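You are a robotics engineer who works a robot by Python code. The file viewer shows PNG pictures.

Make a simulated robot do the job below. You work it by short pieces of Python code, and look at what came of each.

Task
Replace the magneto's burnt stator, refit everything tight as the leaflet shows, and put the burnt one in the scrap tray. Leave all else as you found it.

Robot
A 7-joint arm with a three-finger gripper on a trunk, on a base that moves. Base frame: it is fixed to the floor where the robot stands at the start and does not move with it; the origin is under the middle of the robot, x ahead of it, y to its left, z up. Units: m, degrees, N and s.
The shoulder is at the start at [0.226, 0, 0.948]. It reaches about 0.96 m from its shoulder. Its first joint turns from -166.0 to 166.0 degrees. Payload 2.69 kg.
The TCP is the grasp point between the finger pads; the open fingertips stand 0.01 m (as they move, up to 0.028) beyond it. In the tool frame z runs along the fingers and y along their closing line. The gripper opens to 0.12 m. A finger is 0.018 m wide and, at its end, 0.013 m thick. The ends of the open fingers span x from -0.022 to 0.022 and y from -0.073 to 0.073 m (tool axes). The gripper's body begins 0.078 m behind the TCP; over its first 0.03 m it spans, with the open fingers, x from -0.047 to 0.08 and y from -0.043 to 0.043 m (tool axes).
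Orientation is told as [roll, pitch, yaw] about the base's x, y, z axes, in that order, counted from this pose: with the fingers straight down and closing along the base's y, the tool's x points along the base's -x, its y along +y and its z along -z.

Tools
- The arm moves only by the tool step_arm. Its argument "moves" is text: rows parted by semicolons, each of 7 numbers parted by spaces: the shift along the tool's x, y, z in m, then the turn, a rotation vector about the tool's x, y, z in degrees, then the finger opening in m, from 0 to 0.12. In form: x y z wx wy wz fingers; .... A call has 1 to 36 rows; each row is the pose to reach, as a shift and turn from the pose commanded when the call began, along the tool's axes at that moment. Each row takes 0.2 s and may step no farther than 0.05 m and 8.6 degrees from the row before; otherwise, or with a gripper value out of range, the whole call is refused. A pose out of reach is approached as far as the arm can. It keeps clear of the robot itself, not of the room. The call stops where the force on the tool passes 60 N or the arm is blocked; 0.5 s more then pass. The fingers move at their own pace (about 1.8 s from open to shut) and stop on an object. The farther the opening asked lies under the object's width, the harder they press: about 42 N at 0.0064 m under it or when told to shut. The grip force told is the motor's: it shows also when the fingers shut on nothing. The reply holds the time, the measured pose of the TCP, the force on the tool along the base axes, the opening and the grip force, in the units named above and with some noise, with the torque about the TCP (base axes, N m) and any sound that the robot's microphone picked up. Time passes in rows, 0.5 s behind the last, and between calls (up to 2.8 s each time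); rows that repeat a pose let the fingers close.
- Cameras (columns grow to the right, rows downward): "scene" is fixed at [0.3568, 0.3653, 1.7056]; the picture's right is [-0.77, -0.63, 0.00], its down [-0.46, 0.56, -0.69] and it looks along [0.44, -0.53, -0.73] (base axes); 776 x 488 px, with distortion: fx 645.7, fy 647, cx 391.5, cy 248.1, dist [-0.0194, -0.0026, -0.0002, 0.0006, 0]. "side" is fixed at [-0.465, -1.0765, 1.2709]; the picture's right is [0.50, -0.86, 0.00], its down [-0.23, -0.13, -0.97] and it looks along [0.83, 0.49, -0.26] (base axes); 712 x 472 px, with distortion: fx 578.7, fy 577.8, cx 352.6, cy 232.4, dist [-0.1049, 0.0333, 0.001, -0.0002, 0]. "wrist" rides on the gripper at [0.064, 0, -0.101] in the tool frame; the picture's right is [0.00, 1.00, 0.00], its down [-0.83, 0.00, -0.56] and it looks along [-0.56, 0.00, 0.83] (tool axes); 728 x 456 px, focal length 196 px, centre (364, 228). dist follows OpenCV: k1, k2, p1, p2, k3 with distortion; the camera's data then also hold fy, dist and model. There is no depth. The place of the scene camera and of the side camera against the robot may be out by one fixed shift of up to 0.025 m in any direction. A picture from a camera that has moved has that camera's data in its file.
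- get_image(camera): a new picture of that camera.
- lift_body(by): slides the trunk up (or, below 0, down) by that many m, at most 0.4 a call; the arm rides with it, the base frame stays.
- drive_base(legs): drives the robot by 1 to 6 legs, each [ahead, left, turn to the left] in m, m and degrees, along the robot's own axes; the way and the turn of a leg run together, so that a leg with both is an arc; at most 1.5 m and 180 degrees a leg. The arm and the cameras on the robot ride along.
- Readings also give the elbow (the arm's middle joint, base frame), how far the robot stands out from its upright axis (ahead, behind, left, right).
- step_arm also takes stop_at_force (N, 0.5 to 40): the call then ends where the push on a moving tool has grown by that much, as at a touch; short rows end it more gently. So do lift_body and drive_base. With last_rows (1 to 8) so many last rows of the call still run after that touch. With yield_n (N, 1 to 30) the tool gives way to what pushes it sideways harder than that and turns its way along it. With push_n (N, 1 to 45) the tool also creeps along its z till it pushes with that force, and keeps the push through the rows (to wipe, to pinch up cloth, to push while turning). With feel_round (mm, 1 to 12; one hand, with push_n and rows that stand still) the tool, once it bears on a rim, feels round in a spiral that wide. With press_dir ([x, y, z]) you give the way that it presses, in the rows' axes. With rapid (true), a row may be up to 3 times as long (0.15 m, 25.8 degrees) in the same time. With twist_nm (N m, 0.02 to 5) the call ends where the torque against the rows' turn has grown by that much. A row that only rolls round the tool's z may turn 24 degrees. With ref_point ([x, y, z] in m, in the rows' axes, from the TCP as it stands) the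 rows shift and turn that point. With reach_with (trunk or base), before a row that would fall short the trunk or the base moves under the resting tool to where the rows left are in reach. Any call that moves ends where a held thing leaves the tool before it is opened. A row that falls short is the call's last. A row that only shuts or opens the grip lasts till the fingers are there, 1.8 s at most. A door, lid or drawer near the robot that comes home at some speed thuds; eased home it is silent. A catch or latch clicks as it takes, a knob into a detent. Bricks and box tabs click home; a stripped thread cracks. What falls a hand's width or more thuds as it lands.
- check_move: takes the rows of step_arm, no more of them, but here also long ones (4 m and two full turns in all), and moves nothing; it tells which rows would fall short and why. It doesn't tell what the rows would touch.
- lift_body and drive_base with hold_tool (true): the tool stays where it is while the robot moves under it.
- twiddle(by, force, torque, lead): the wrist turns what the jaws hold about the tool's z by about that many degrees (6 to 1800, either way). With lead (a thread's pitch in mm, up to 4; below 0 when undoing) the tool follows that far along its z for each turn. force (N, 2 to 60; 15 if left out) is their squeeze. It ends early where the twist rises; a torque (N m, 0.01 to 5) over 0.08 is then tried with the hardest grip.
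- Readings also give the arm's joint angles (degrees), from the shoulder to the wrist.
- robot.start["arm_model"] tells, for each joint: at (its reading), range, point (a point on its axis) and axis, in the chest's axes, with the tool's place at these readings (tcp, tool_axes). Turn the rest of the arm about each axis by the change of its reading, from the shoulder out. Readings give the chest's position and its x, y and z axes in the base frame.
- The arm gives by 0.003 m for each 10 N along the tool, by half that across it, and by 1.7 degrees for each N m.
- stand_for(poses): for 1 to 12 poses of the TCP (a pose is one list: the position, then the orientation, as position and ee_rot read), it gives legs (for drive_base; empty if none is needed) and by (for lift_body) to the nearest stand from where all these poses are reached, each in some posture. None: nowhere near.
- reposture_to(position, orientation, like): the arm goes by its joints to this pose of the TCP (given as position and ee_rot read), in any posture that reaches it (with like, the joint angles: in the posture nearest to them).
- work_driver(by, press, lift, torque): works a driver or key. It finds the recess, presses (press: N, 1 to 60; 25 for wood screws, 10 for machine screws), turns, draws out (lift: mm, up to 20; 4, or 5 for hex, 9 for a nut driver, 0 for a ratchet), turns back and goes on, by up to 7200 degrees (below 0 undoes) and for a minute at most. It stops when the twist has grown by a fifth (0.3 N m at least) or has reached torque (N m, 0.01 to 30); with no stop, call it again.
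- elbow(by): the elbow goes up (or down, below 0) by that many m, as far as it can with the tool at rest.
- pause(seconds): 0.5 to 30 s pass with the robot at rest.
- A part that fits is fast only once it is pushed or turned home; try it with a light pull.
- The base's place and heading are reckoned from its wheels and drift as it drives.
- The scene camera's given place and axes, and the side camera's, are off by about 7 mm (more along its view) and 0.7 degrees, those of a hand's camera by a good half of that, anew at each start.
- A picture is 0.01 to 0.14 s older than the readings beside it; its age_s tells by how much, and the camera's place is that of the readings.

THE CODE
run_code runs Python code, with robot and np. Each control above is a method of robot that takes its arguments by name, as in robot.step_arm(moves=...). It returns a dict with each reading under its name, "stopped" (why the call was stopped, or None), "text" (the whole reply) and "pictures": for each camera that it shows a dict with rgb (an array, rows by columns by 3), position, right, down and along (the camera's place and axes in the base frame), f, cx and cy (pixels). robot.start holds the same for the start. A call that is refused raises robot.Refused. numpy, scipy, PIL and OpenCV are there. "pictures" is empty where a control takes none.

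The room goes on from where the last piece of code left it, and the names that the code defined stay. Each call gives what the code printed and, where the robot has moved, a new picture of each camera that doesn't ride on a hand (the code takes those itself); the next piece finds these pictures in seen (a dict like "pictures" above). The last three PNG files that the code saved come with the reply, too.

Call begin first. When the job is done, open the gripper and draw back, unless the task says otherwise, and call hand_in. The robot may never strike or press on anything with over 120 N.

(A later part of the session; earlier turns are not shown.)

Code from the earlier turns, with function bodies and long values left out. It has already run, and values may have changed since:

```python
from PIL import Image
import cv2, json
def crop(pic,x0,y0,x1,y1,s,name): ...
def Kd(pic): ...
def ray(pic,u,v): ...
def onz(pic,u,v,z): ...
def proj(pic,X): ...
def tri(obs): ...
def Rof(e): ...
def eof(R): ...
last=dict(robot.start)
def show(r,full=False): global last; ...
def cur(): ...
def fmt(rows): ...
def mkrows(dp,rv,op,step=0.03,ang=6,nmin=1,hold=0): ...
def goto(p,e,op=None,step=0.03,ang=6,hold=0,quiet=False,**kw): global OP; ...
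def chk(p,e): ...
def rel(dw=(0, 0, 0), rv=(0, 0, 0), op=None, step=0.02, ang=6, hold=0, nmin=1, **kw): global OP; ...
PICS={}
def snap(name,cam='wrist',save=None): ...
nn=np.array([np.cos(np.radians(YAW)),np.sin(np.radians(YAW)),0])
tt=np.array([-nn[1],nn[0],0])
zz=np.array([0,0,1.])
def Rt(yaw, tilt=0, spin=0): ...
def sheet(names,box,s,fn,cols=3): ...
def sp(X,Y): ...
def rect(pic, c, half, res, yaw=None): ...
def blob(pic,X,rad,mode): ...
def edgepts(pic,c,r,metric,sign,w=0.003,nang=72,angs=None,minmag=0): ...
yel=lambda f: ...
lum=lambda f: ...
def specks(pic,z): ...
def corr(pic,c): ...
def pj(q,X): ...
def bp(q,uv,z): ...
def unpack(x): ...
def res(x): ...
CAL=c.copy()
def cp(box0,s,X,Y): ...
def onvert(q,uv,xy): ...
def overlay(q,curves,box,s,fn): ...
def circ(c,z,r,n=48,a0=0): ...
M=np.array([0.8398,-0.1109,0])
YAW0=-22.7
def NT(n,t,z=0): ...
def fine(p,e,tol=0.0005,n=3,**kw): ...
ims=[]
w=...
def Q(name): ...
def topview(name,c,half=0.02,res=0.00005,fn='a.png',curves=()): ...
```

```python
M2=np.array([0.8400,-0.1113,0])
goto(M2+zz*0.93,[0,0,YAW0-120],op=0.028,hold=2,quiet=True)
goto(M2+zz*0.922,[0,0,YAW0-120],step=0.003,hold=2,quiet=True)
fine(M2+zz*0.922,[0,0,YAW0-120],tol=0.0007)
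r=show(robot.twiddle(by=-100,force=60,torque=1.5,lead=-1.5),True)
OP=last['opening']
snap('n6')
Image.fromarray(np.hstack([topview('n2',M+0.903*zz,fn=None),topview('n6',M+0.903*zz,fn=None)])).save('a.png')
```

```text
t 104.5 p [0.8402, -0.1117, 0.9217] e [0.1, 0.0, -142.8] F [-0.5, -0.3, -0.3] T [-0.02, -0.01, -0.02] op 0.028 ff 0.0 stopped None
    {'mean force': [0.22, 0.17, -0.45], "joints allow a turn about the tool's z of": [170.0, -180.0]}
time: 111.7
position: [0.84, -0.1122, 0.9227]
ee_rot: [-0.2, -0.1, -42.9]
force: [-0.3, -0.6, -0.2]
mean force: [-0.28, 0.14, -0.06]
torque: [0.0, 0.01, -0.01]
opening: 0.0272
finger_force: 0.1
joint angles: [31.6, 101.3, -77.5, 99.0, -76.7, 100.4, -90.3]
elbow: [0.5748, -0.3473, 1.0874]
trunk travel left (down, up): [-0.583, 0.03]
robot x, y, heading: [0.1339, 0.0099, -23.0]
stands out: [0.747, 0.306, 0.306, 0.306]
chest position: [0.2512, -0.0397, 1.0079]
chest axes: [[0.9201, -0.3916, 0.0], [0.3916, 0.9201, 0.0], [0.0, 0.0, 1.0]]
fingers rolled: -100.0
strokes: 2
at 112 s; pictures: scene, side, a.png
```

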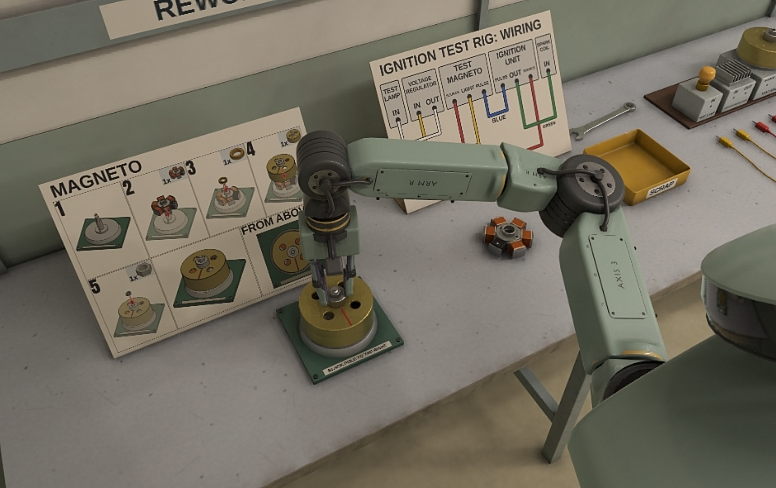

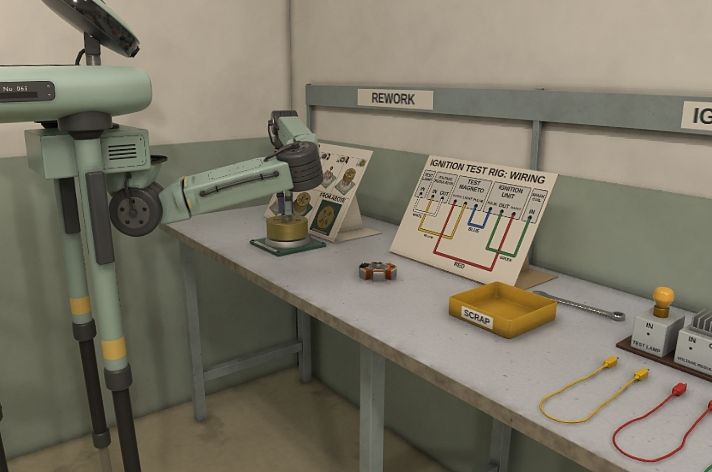

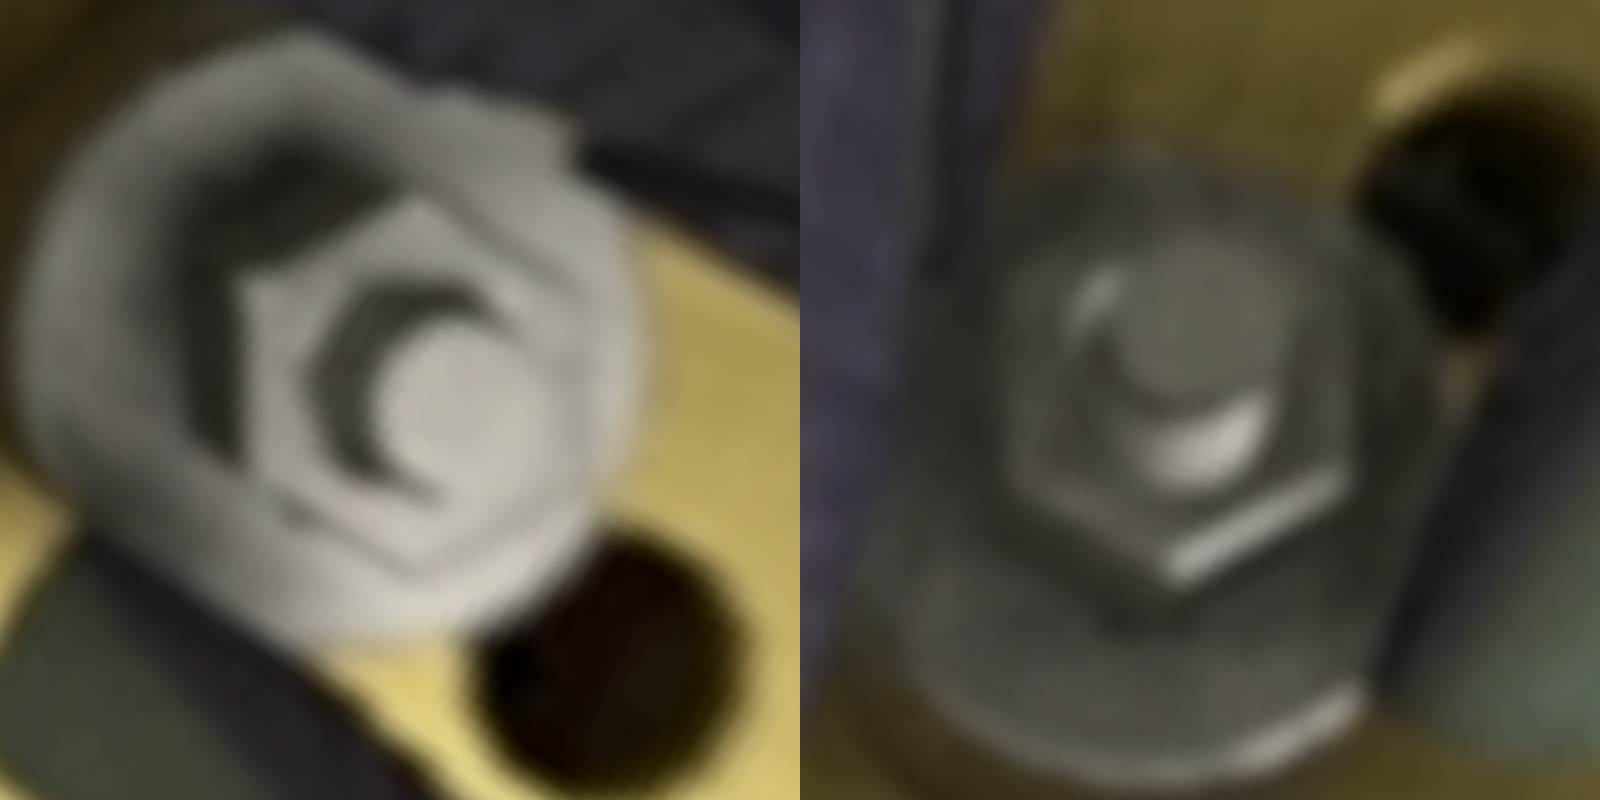

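```python
goto(M2+zz*1.02,[0,0,YAW0],op=0.06)
s=snap('s1','scene'); d=snap('sd1','side')
crop(s,555,85,665,160,12,'a.png')
crop(d,510,270,650,340,10,'b.png')
crop(s,600,0,776,260,5,'c.png')
```

```text
t 113.0 p [0.8412, -0.1115, 1.0208] e [0.2, -0.1, -22.4] F [0.1, 0.3, -0.1] T [-0.02, 0.03, 0.0] op 0.0604 ff 0.1 stopped None
    {"joints allow a turn about the tool's z of": [290.0, -60.0]}
at 113 s; pictures: scene, side, a.png, b.png, c.png
```

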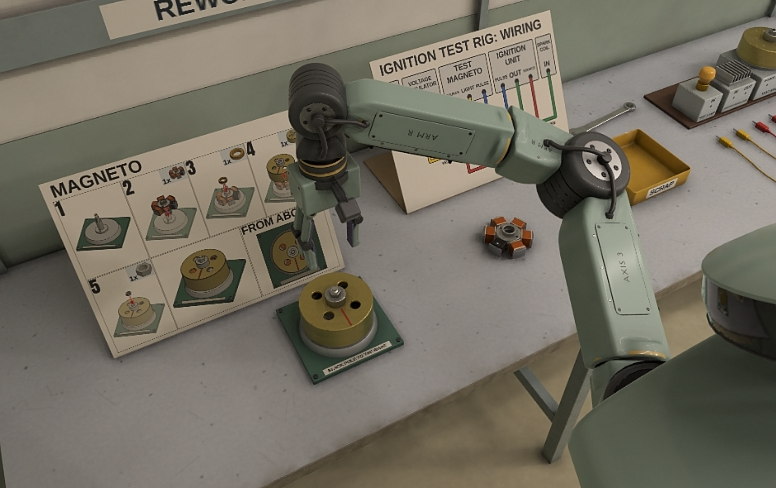

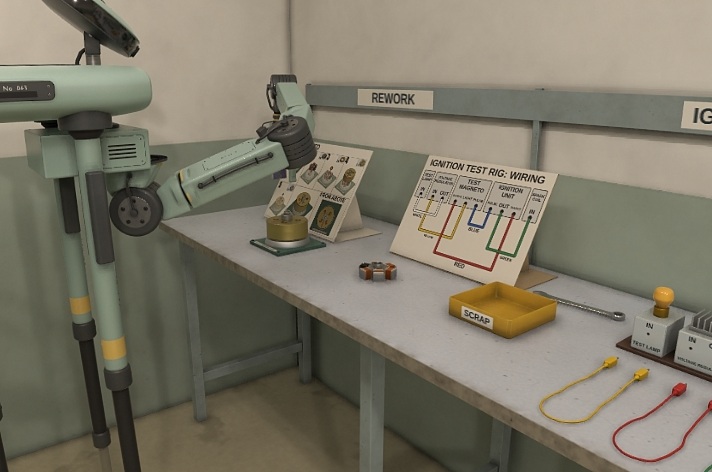

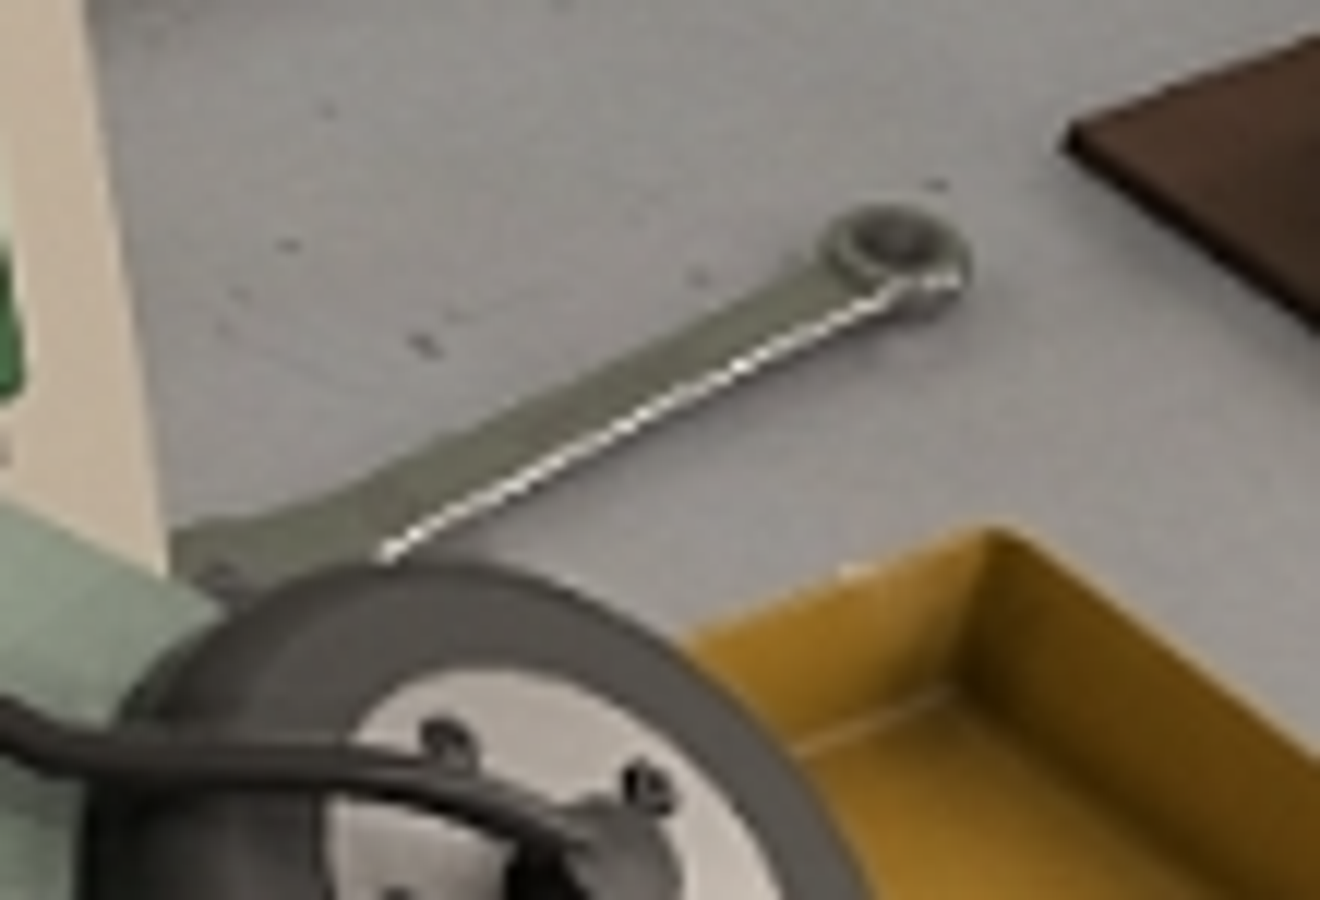

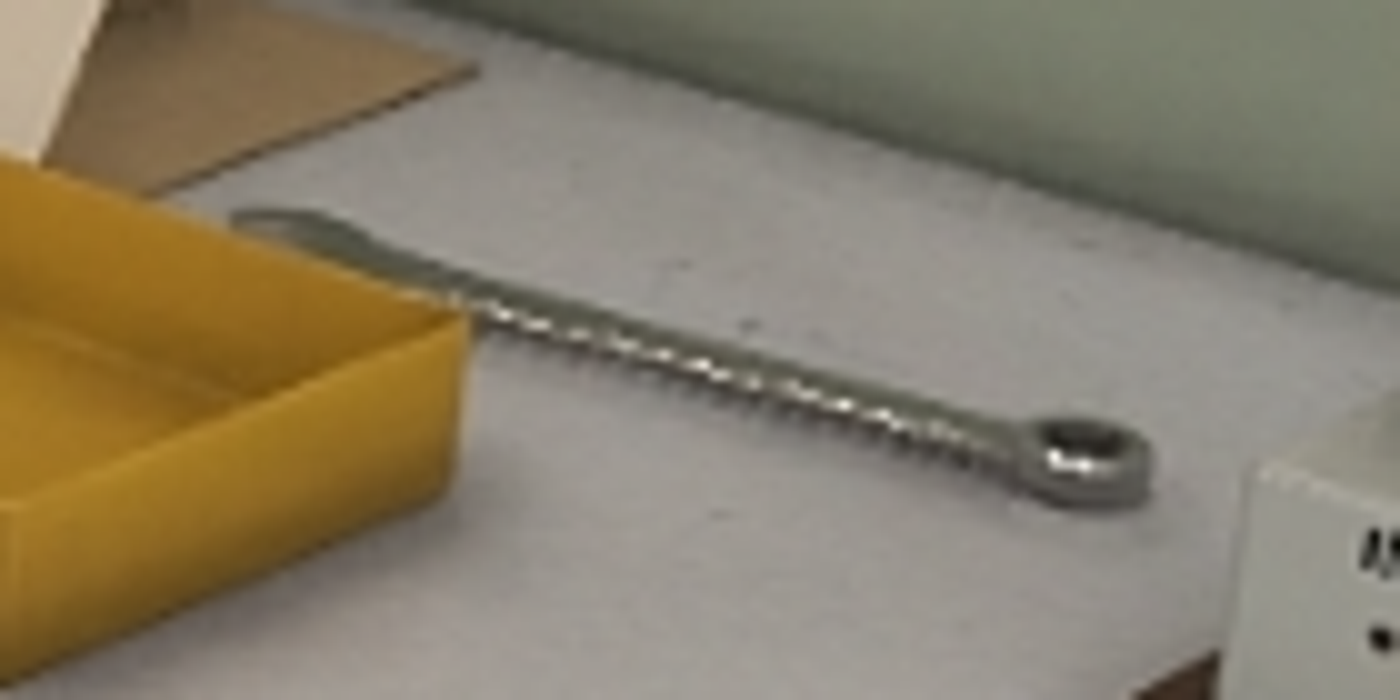

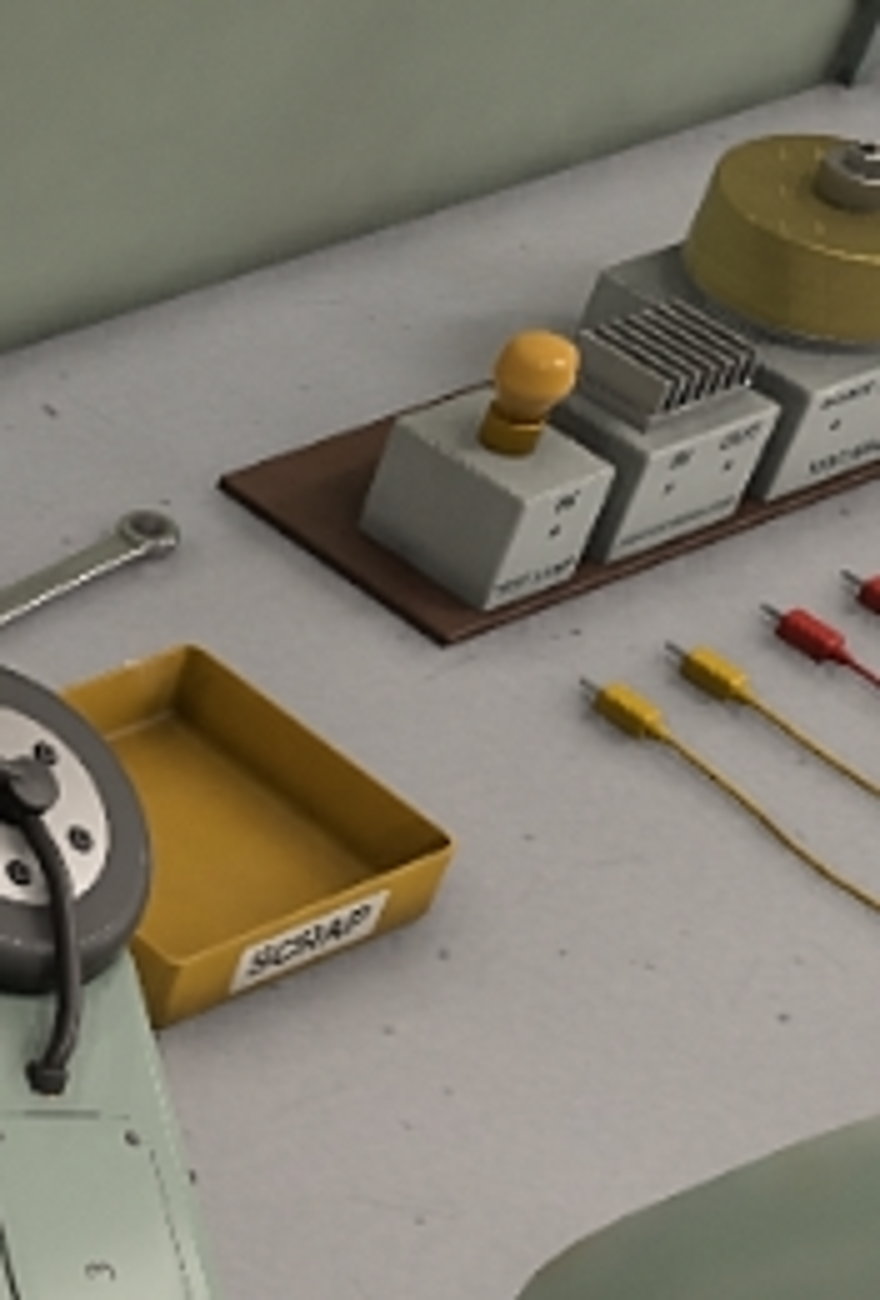

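```python
goto(NT(0.72,0.10,1.05),[0,0,YAW0],op=0.06,quiet=True)
print(last['stands out'],last['elbow'])
r=show(robot.drive_base(legs=[[0,-0.68,0],[0.13,0,0]]),True)
```

```text
[0.645, 0.306, 0.306, 0.318] [0.4411, -0.3924, 1.1517]
time: 121.5
position: [0.5583, -0.8498, 1.0485]
ee_rot: [0.0, 0.0, -21.8]
force: [0.3, 0.7, -0.2]
torque: [-0.01, 0.02, 0.0]
opening: 0.0604
finger_force: 0.0
joint angles: [54.6, 110.8, -59.2, 110.6, -57.9, 108.9, -113.2]
elbow: [0.2993, -1.0634, 1.1528]
trunk travel left (down, up): [-0.583, 0.03]
robot x, y, heading: [-0.0106, -0.6688, -22.2]
stands out: [0.647, 0.306, 0.306, 0.317]
chest position: [0.1043, -0.7129, 1.0062]
chest axes: [[0.9254, -0.3791, -0.0003], [0.3791, 0.9254, 0.0], [0.0003, -0.0001, 1.0]]
at 121 s; pictures: scene, side
```

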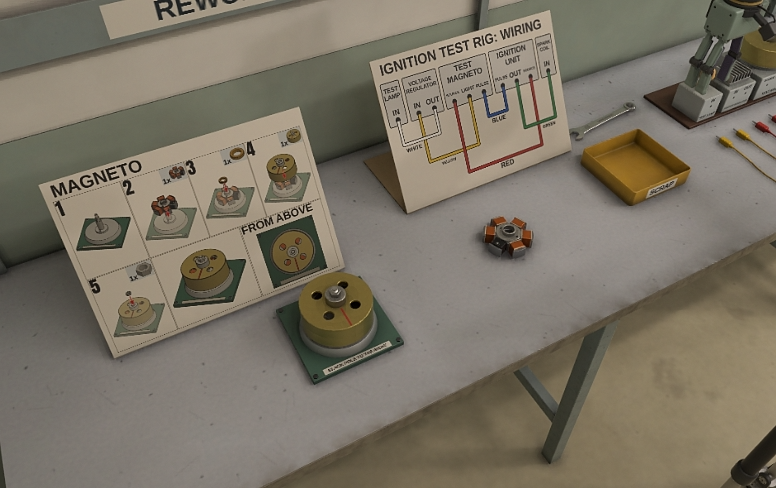

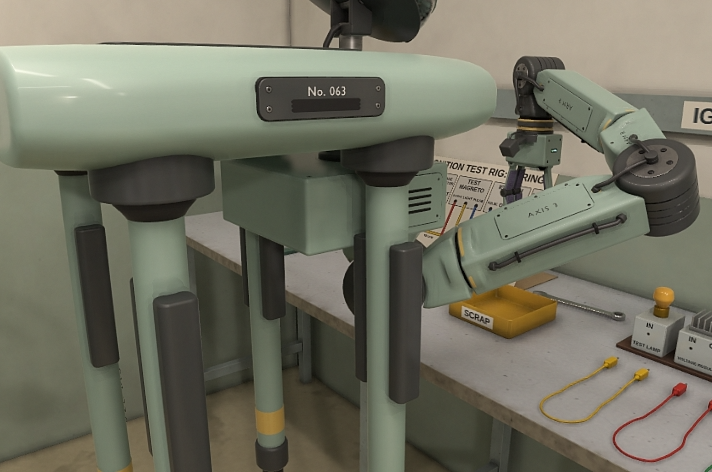

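```python
PICS['s_home']=snap('s_home','scene')
SPc=np.array([0.765,-0.962,0])
chk(SPc+zz*0.95,[0,0,YAW0])
goto(SPc-0.01*nn+zz*1.0,[0,0,YAW0],op=0.1,quiet=True)
goto(SPc-0.0*nn+zz*0.93,[0,0,YAW0],hold=3)
print(last['joint angles'],last['elbow'])
w=snap('sp0'); crop(w,0,0,728,456,2,'a.png')
```

```text
every row is in reach
t 124.8 p [0.7666, -0.9616, 0.9307] e [0.4, -0.5, -22.8] F [-0.3, 0.9, 0.0] T [-0.01, 0.02, -0.01] op 0.1002 ff 0.0 stopped None
    {'mean force': [0.22, -0.27, -0.03], "joints allow a turn about the tool's z of": [320.0, -30.0]}
[34.8, 101.4, -80.5, 71.5, -82.0, 101.9, -140.9] [0.4159, -1.0273, 1.0835]
at 125 s; pictures: scene, side, a.png
```

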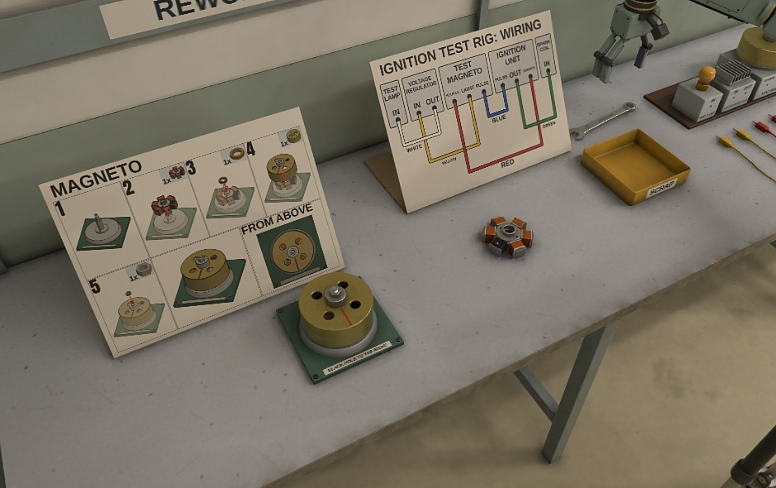

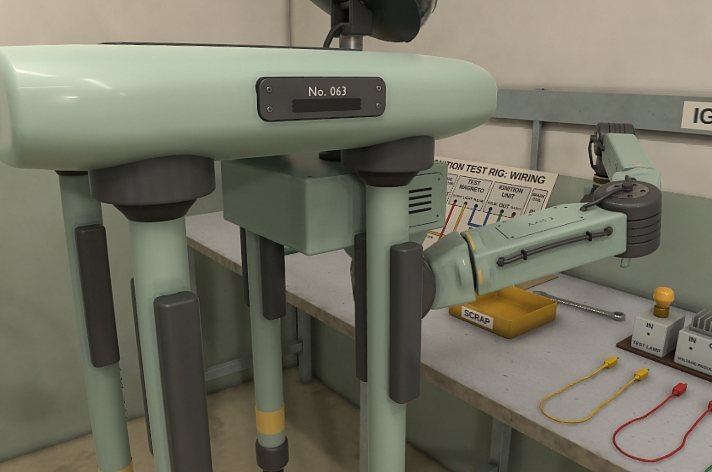

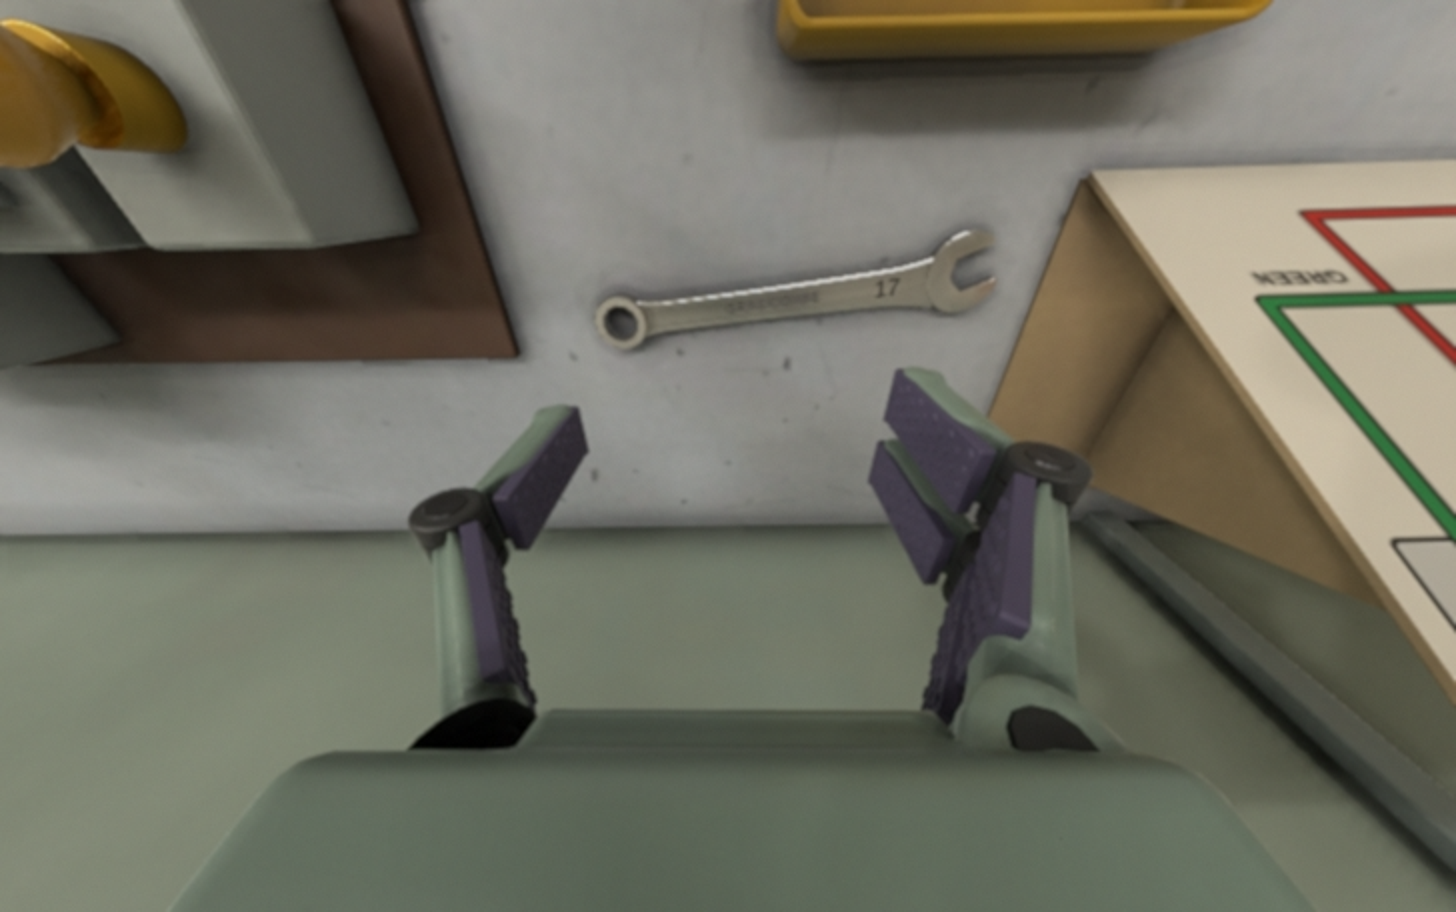

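```python
q=Q('sp0')
ring=onz(q,621/2-.5,322/2-.5,0.812); opn=onz(q,972/2-.5,271/2-.5,0.81)
def nt(p): return np.array([p@nn,p@tt,p[2]])
print(ring,opn,nt(ring),nt(opn),np.linalg.norm(ring-opn))
print('card corner',nt(onz(q,1090/2,172/2,0.803)),'wall',nt(onz(q,728/2,528/2,0.803)),'board',nt(onz(q,518/2,355/2,0.81)),'tray',nt(onz(q,800/2,58/2,0.803)),nt(onz(q,1150/2,52/2,0.803)))
p=ring+0.03*nn; p[2]=0.84
goto(p,[0,0,YAW0],op=0.08,hold=3)
w=snap('sp1')
p=ring+0.02*nn+0.09*tt; p[2]=0.84
goto(p,[0,0,YAW0],hold=3)
w=snap('sp2')
topview('sp1',ring,0.025,0.00005,'a.png')
crop(w,164,0,564,250,4,'b.png')
```

```text
[ 0.735  -1.0126  0.812 ] [ 0.7828 -0.8336  0.81  ] [ 1.0666 -0.6542  0.812 ] [ 1.0422 -0.4706  0.81  ] 0.18525230413825372
card corner [ 1.0013 -0.4252  0.803 ] wall [ 1.2316 -0.5959  0.803 ] board [ 1.0861 -0.7165  0.81  ] tray [ 0.9626 -0.5652  0.803 ] [ 0.9612 -0.4211  0.803 ]
t 126.3 p [0.7616, -1.0246, 0.8393] e [0.0, 0.1, -22.7] F [0.0, -0.7, -0.3] T [0.01, -0.01, -0.01] op 0.08 ff 0.1 stopped None
    {'mean force': [-0.14, 0.35, 0.0], "joints allow a turn about the tool's z of": [320.0, -20.0]}
t 127.8 p [0.7901, -0.937, 0.8401] e [0.0, 0.1, -22.7] F [-0.6, -0.4, 0.5] T [-0.02, 0.0, 0.03] op 0.08 ff 0.1 stopped None
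    {'mean force': [0.04, 0.29, -0.02], "joints allow a turn about the tool's z of": [310.0, -30.0]}
at 128 s; pictures: scene, side, a.png, b.png
```

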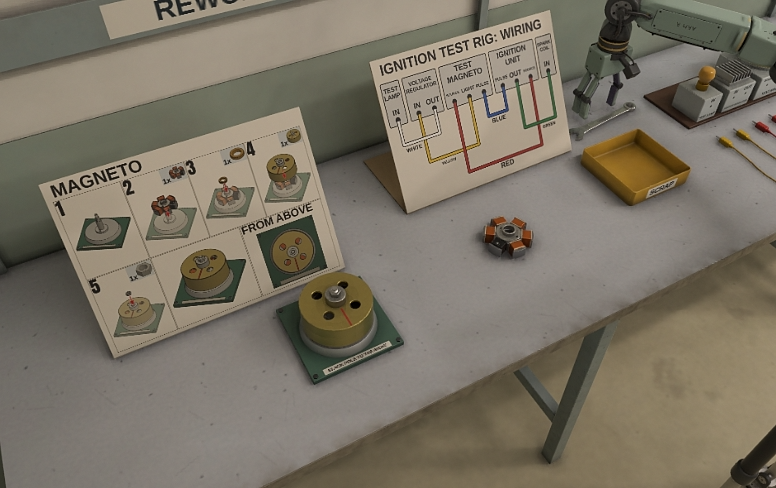

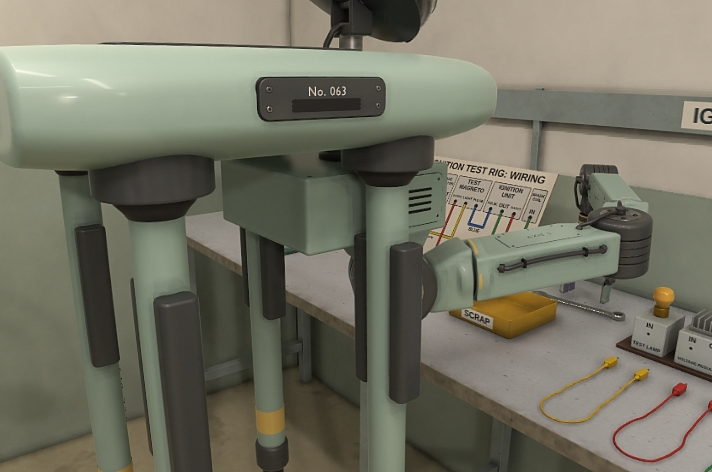

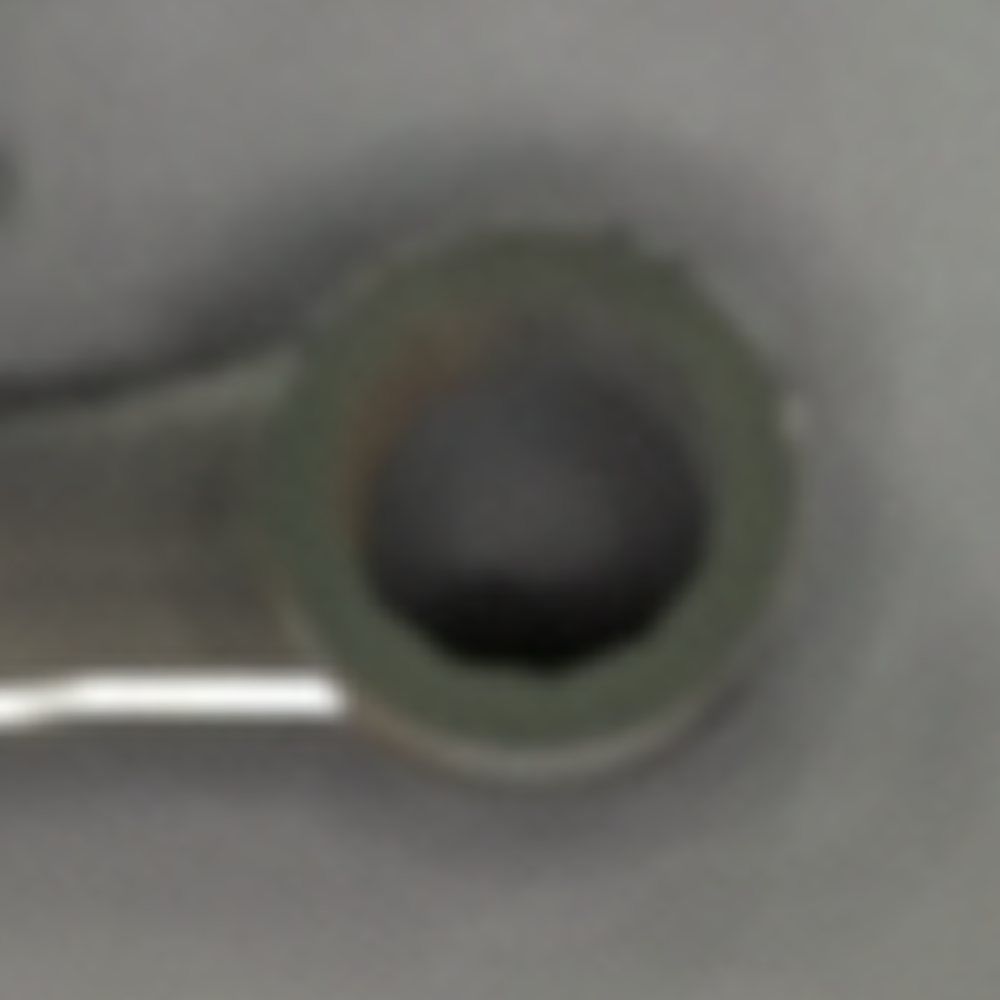

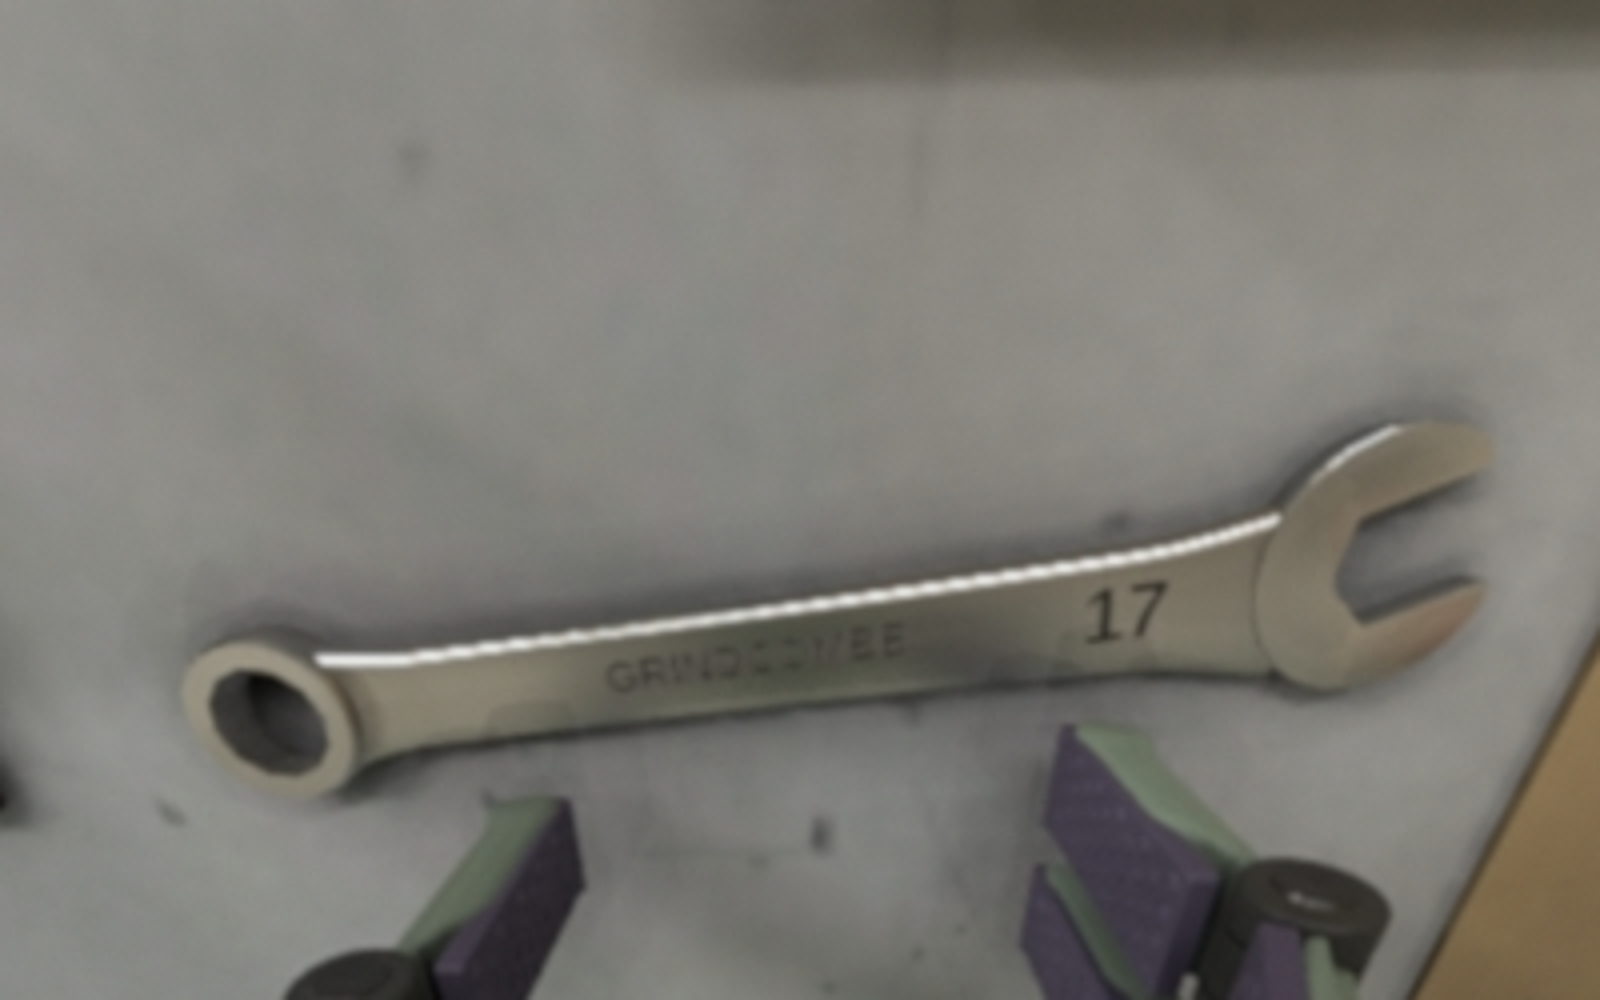

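```python
b0=(164,0)
X,e=tri([(Q('sp2'),)+cp(b0,4,270,720),(Q('sp0'),621/2-.5,322/2-.5),(Q('sp1'),)+tuple(proj(Q('sp1'),ring+(-(535-499.5)*tt-(490-499.5)*nn)*0.00005))])
print('ring',X,e)
rel((0,0,0.012))
p=ring+0.045*nn+0.10*tt; p[2]=0.85
goto(p,[0,0,YAW0],op=0.05,hold=3); snap('sp3')
def topv(name,c,hn,ht,res,curves=()):
    q=Q(name)
    gn=np.arange(-hn,hn,res); gt=np.arange(-ht,ht,res)
    a,b=np.meshgrid(gt,gn)
    X=np.array(c)[None,None,:]+(-b)[...,None]*nn+(-a)[...,None]*tt
    uv=pj(q,X.reshape(-1,3)).reshape(a.shape+(2,)).astype(np.float32)
    im=np.ascontiguousarray(cv2.remap(q['rgb'],uv[...,0],uv[...,1],cv2.INTER_CUBIC))
    for cv_ in curves:
        d=np.array(cv_)-np.array(c); uv=np.stack([(-(d@tt)+ht)/res,(-(d@nn)+hn)/res],1)
        cv2.polylines(im,[np.round(uv*8).astype(np.int32)],False,(0,255,255),1,cv2.LINE_AA,3)
    return im
mid=(ring+opn)/2; mid[2]=0.811
Image.fromarray(np.vstack([topv(n,mid,0.04,0.125,0.00015) for n in ['sp0','sp2','sp3']])).save('a.png')
```

```text
ring [ 0.7353 -1.014   0.8109] [0.0005952751447828524, 0.0009768343487225057, 0.0005549279099061298]
t 128.4 p [0.7901, -0.9363, 0.8526] e [0.0, 0.1, -22.7] F [0.7, -0.2, 0.3] T [-0.02, 0.03, 0.02] op 0.08 ff 0.1 stopped None
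    {"joints allow a turn about the tool's z of": [310.0, -30.0]}
t 129.3 p [0.8146, -0.9372, 0.8495] e [0.0, 0.1, -22.6] F [1.2, -0.1, -0.7] T [0.0, -0.01, 0.01] op 0.0498 ff 0.1 stopped None
    {'mean force': [0.52, -0.39, 0.01], "joints allow a turn about the tool's z of": [310.0, -30.0]}
at 129 s; pictures: scene, side, a.png
```

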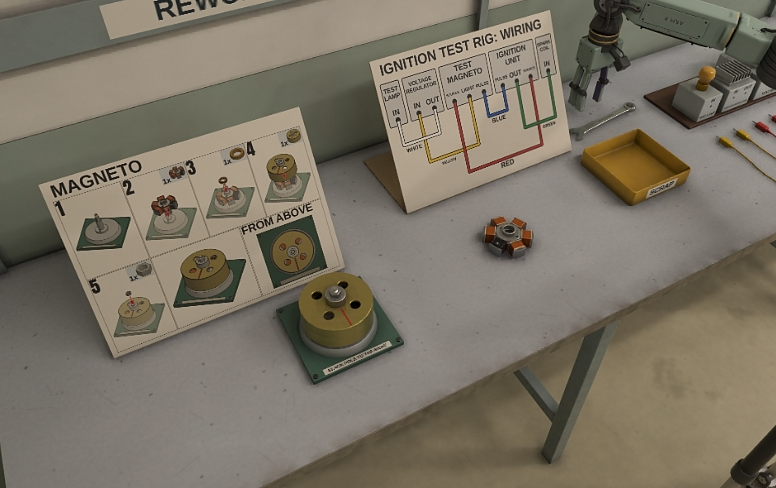

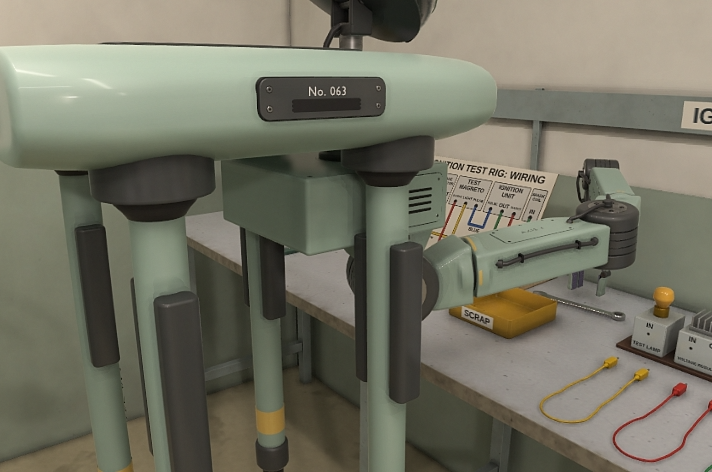

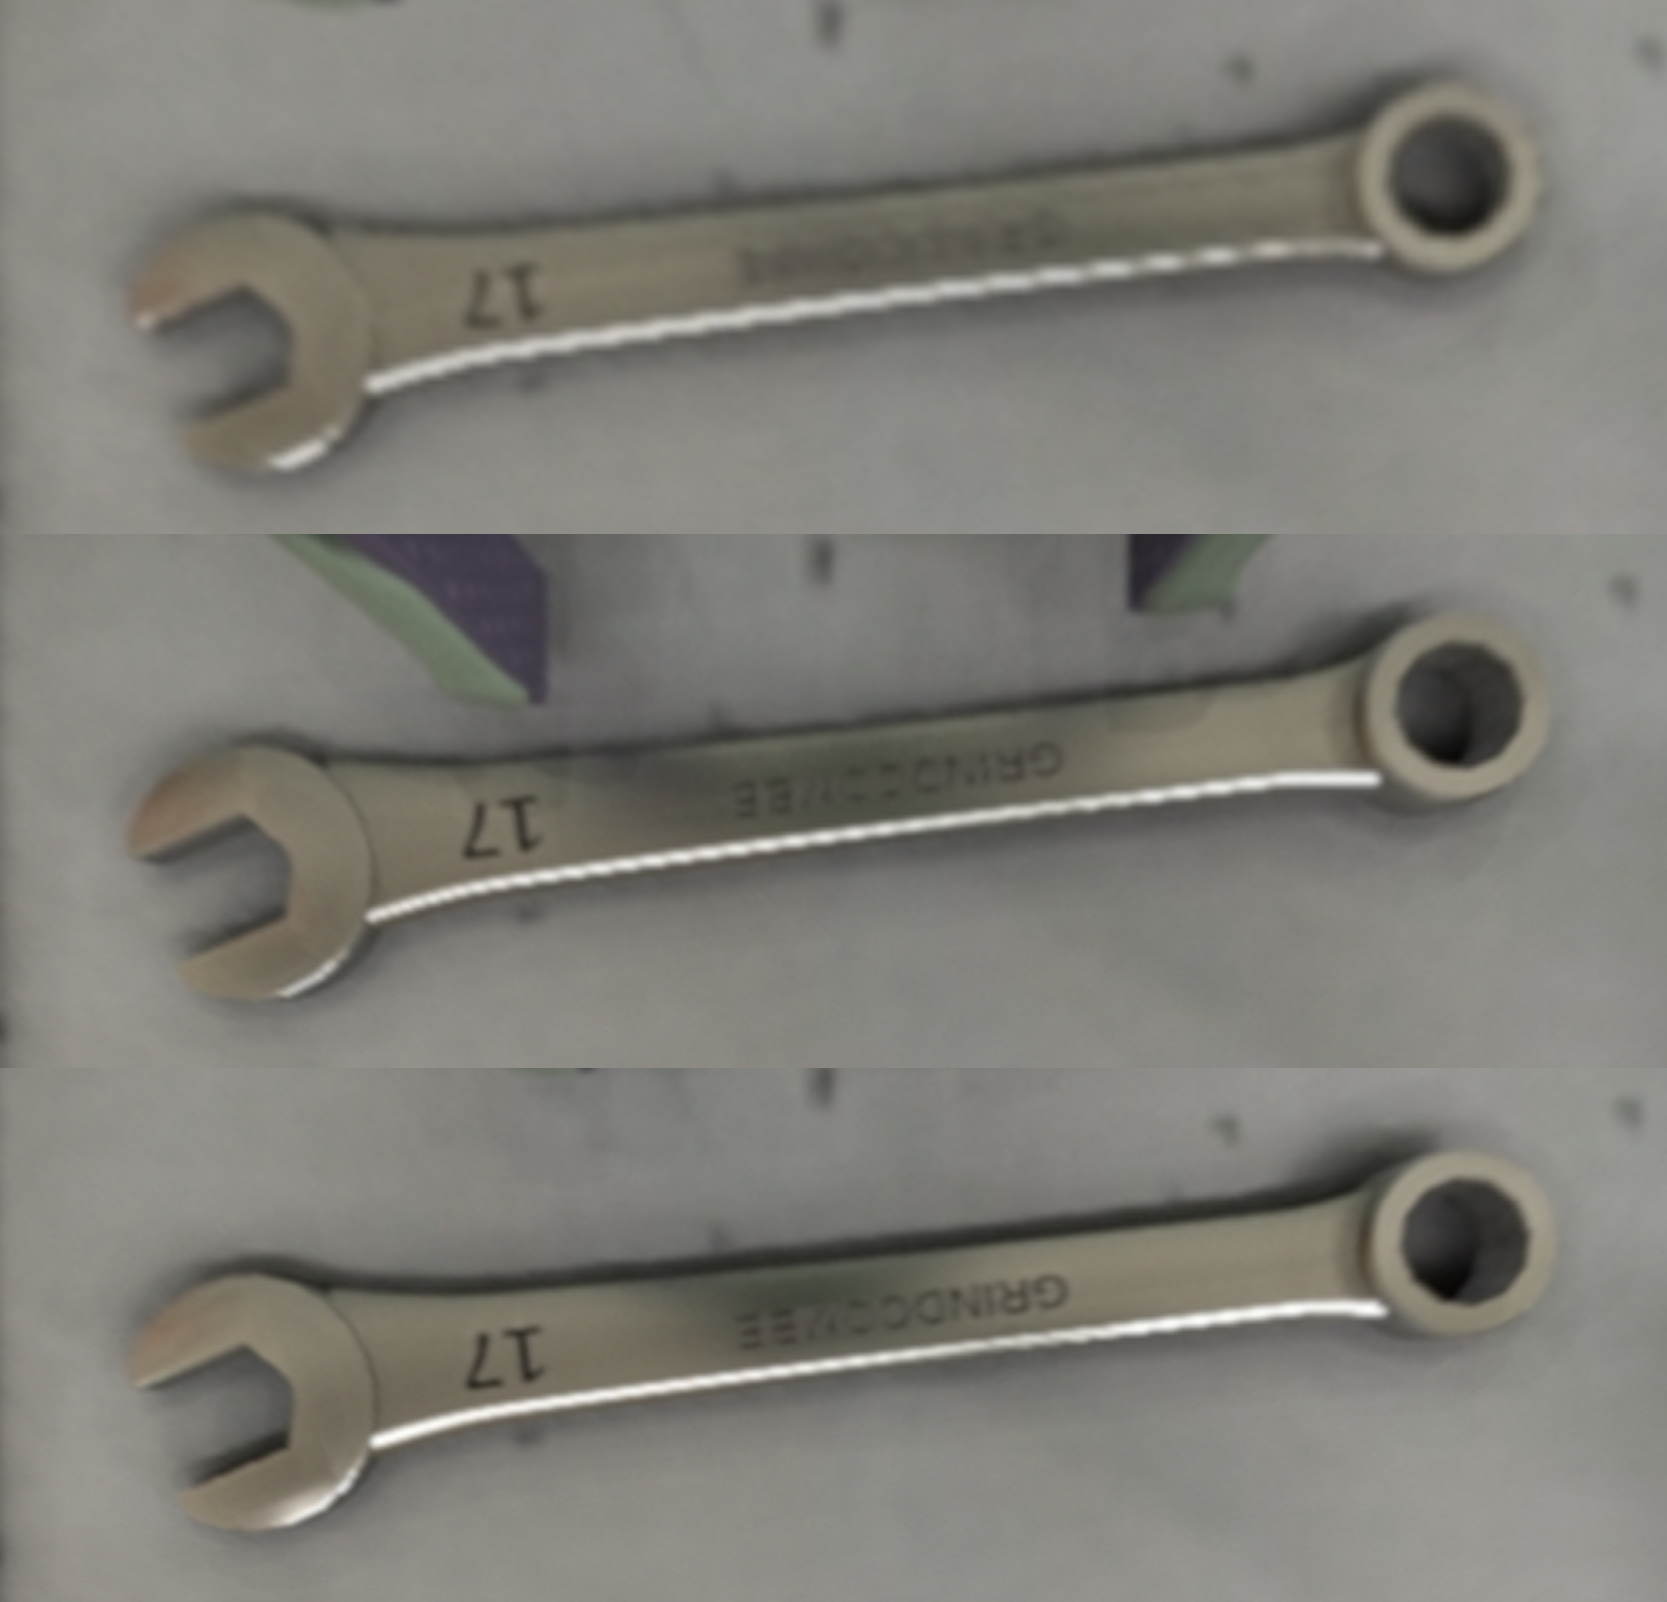

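```python
def tv2w(c,hn,ht,res,u,v): return np.array(c)-(u*res-ht)*tt-(v*res-hn)*nn
JW=tv2w(mid,0.04,0.125,0.00015,237.4,1408.8-1068)
RG=tv2w(mid,0.04,0.125,0.00015,1450,1243-1068)
A_=tv2w(mid,0.04,0.125,0.00015,600,(1288+1398)/2-1068); B_=tv2w(mid,0.04,0.125,0.00015,1200,(1222+1318)/2-1068)
ax=(A_-B_)/np.linalg.norm(A_-B_)
print(JW,RG,np.degrees(np.arctan2(ax[1],ax[0])),np.degrees(np.arctan2((JW-RG)[1],(JW-RG)[0])))
G=A_+ax*((JW-A_)@ax-0.088); G[2]=0
YS=np.degrees(np.arctan2(ax[1],ax[0]))-180
print(G,YS,nt(G))
goto(G-0.03*tt+zz*0.88,[0,0,YAW0],op=0.04,quiet=True)
goto(G-0.03*tt+zz*0.88,[0,0,YS],ang=8,quiet=True)
goto(G+zz*0.85,[0,0,YS],op=0.034,step=0.01,hold=3,stop_at_force=5)
w=snap('sp4'); crop(w,164,0,564,400,3,'a.png')
```

```text
[ 0.7828 -0.8362  0.811 ] [ 0.7362 -1.0138  0.811 ] 74.43689215889765 75.28582864510194
[ 0.7623 -0.9219  0.    ] -105.56310784110235 [ 1.0571 -0.56    0.    ]
t 135.6 p [0.762, -0.9214, 0.8499] e [0.2, 0.2, -105.4] F [1.0, 1.0, -0.6] T [0.02, 0.0, -0.03] op 0.0341 ff 0.1 stopped None
    {'mean force': [0.1, 0.17, -0.05], "joints allow a turn about the tool's z of": [230.0, -120.0]}
at 136 s; pictures: scene, side, a.png
```

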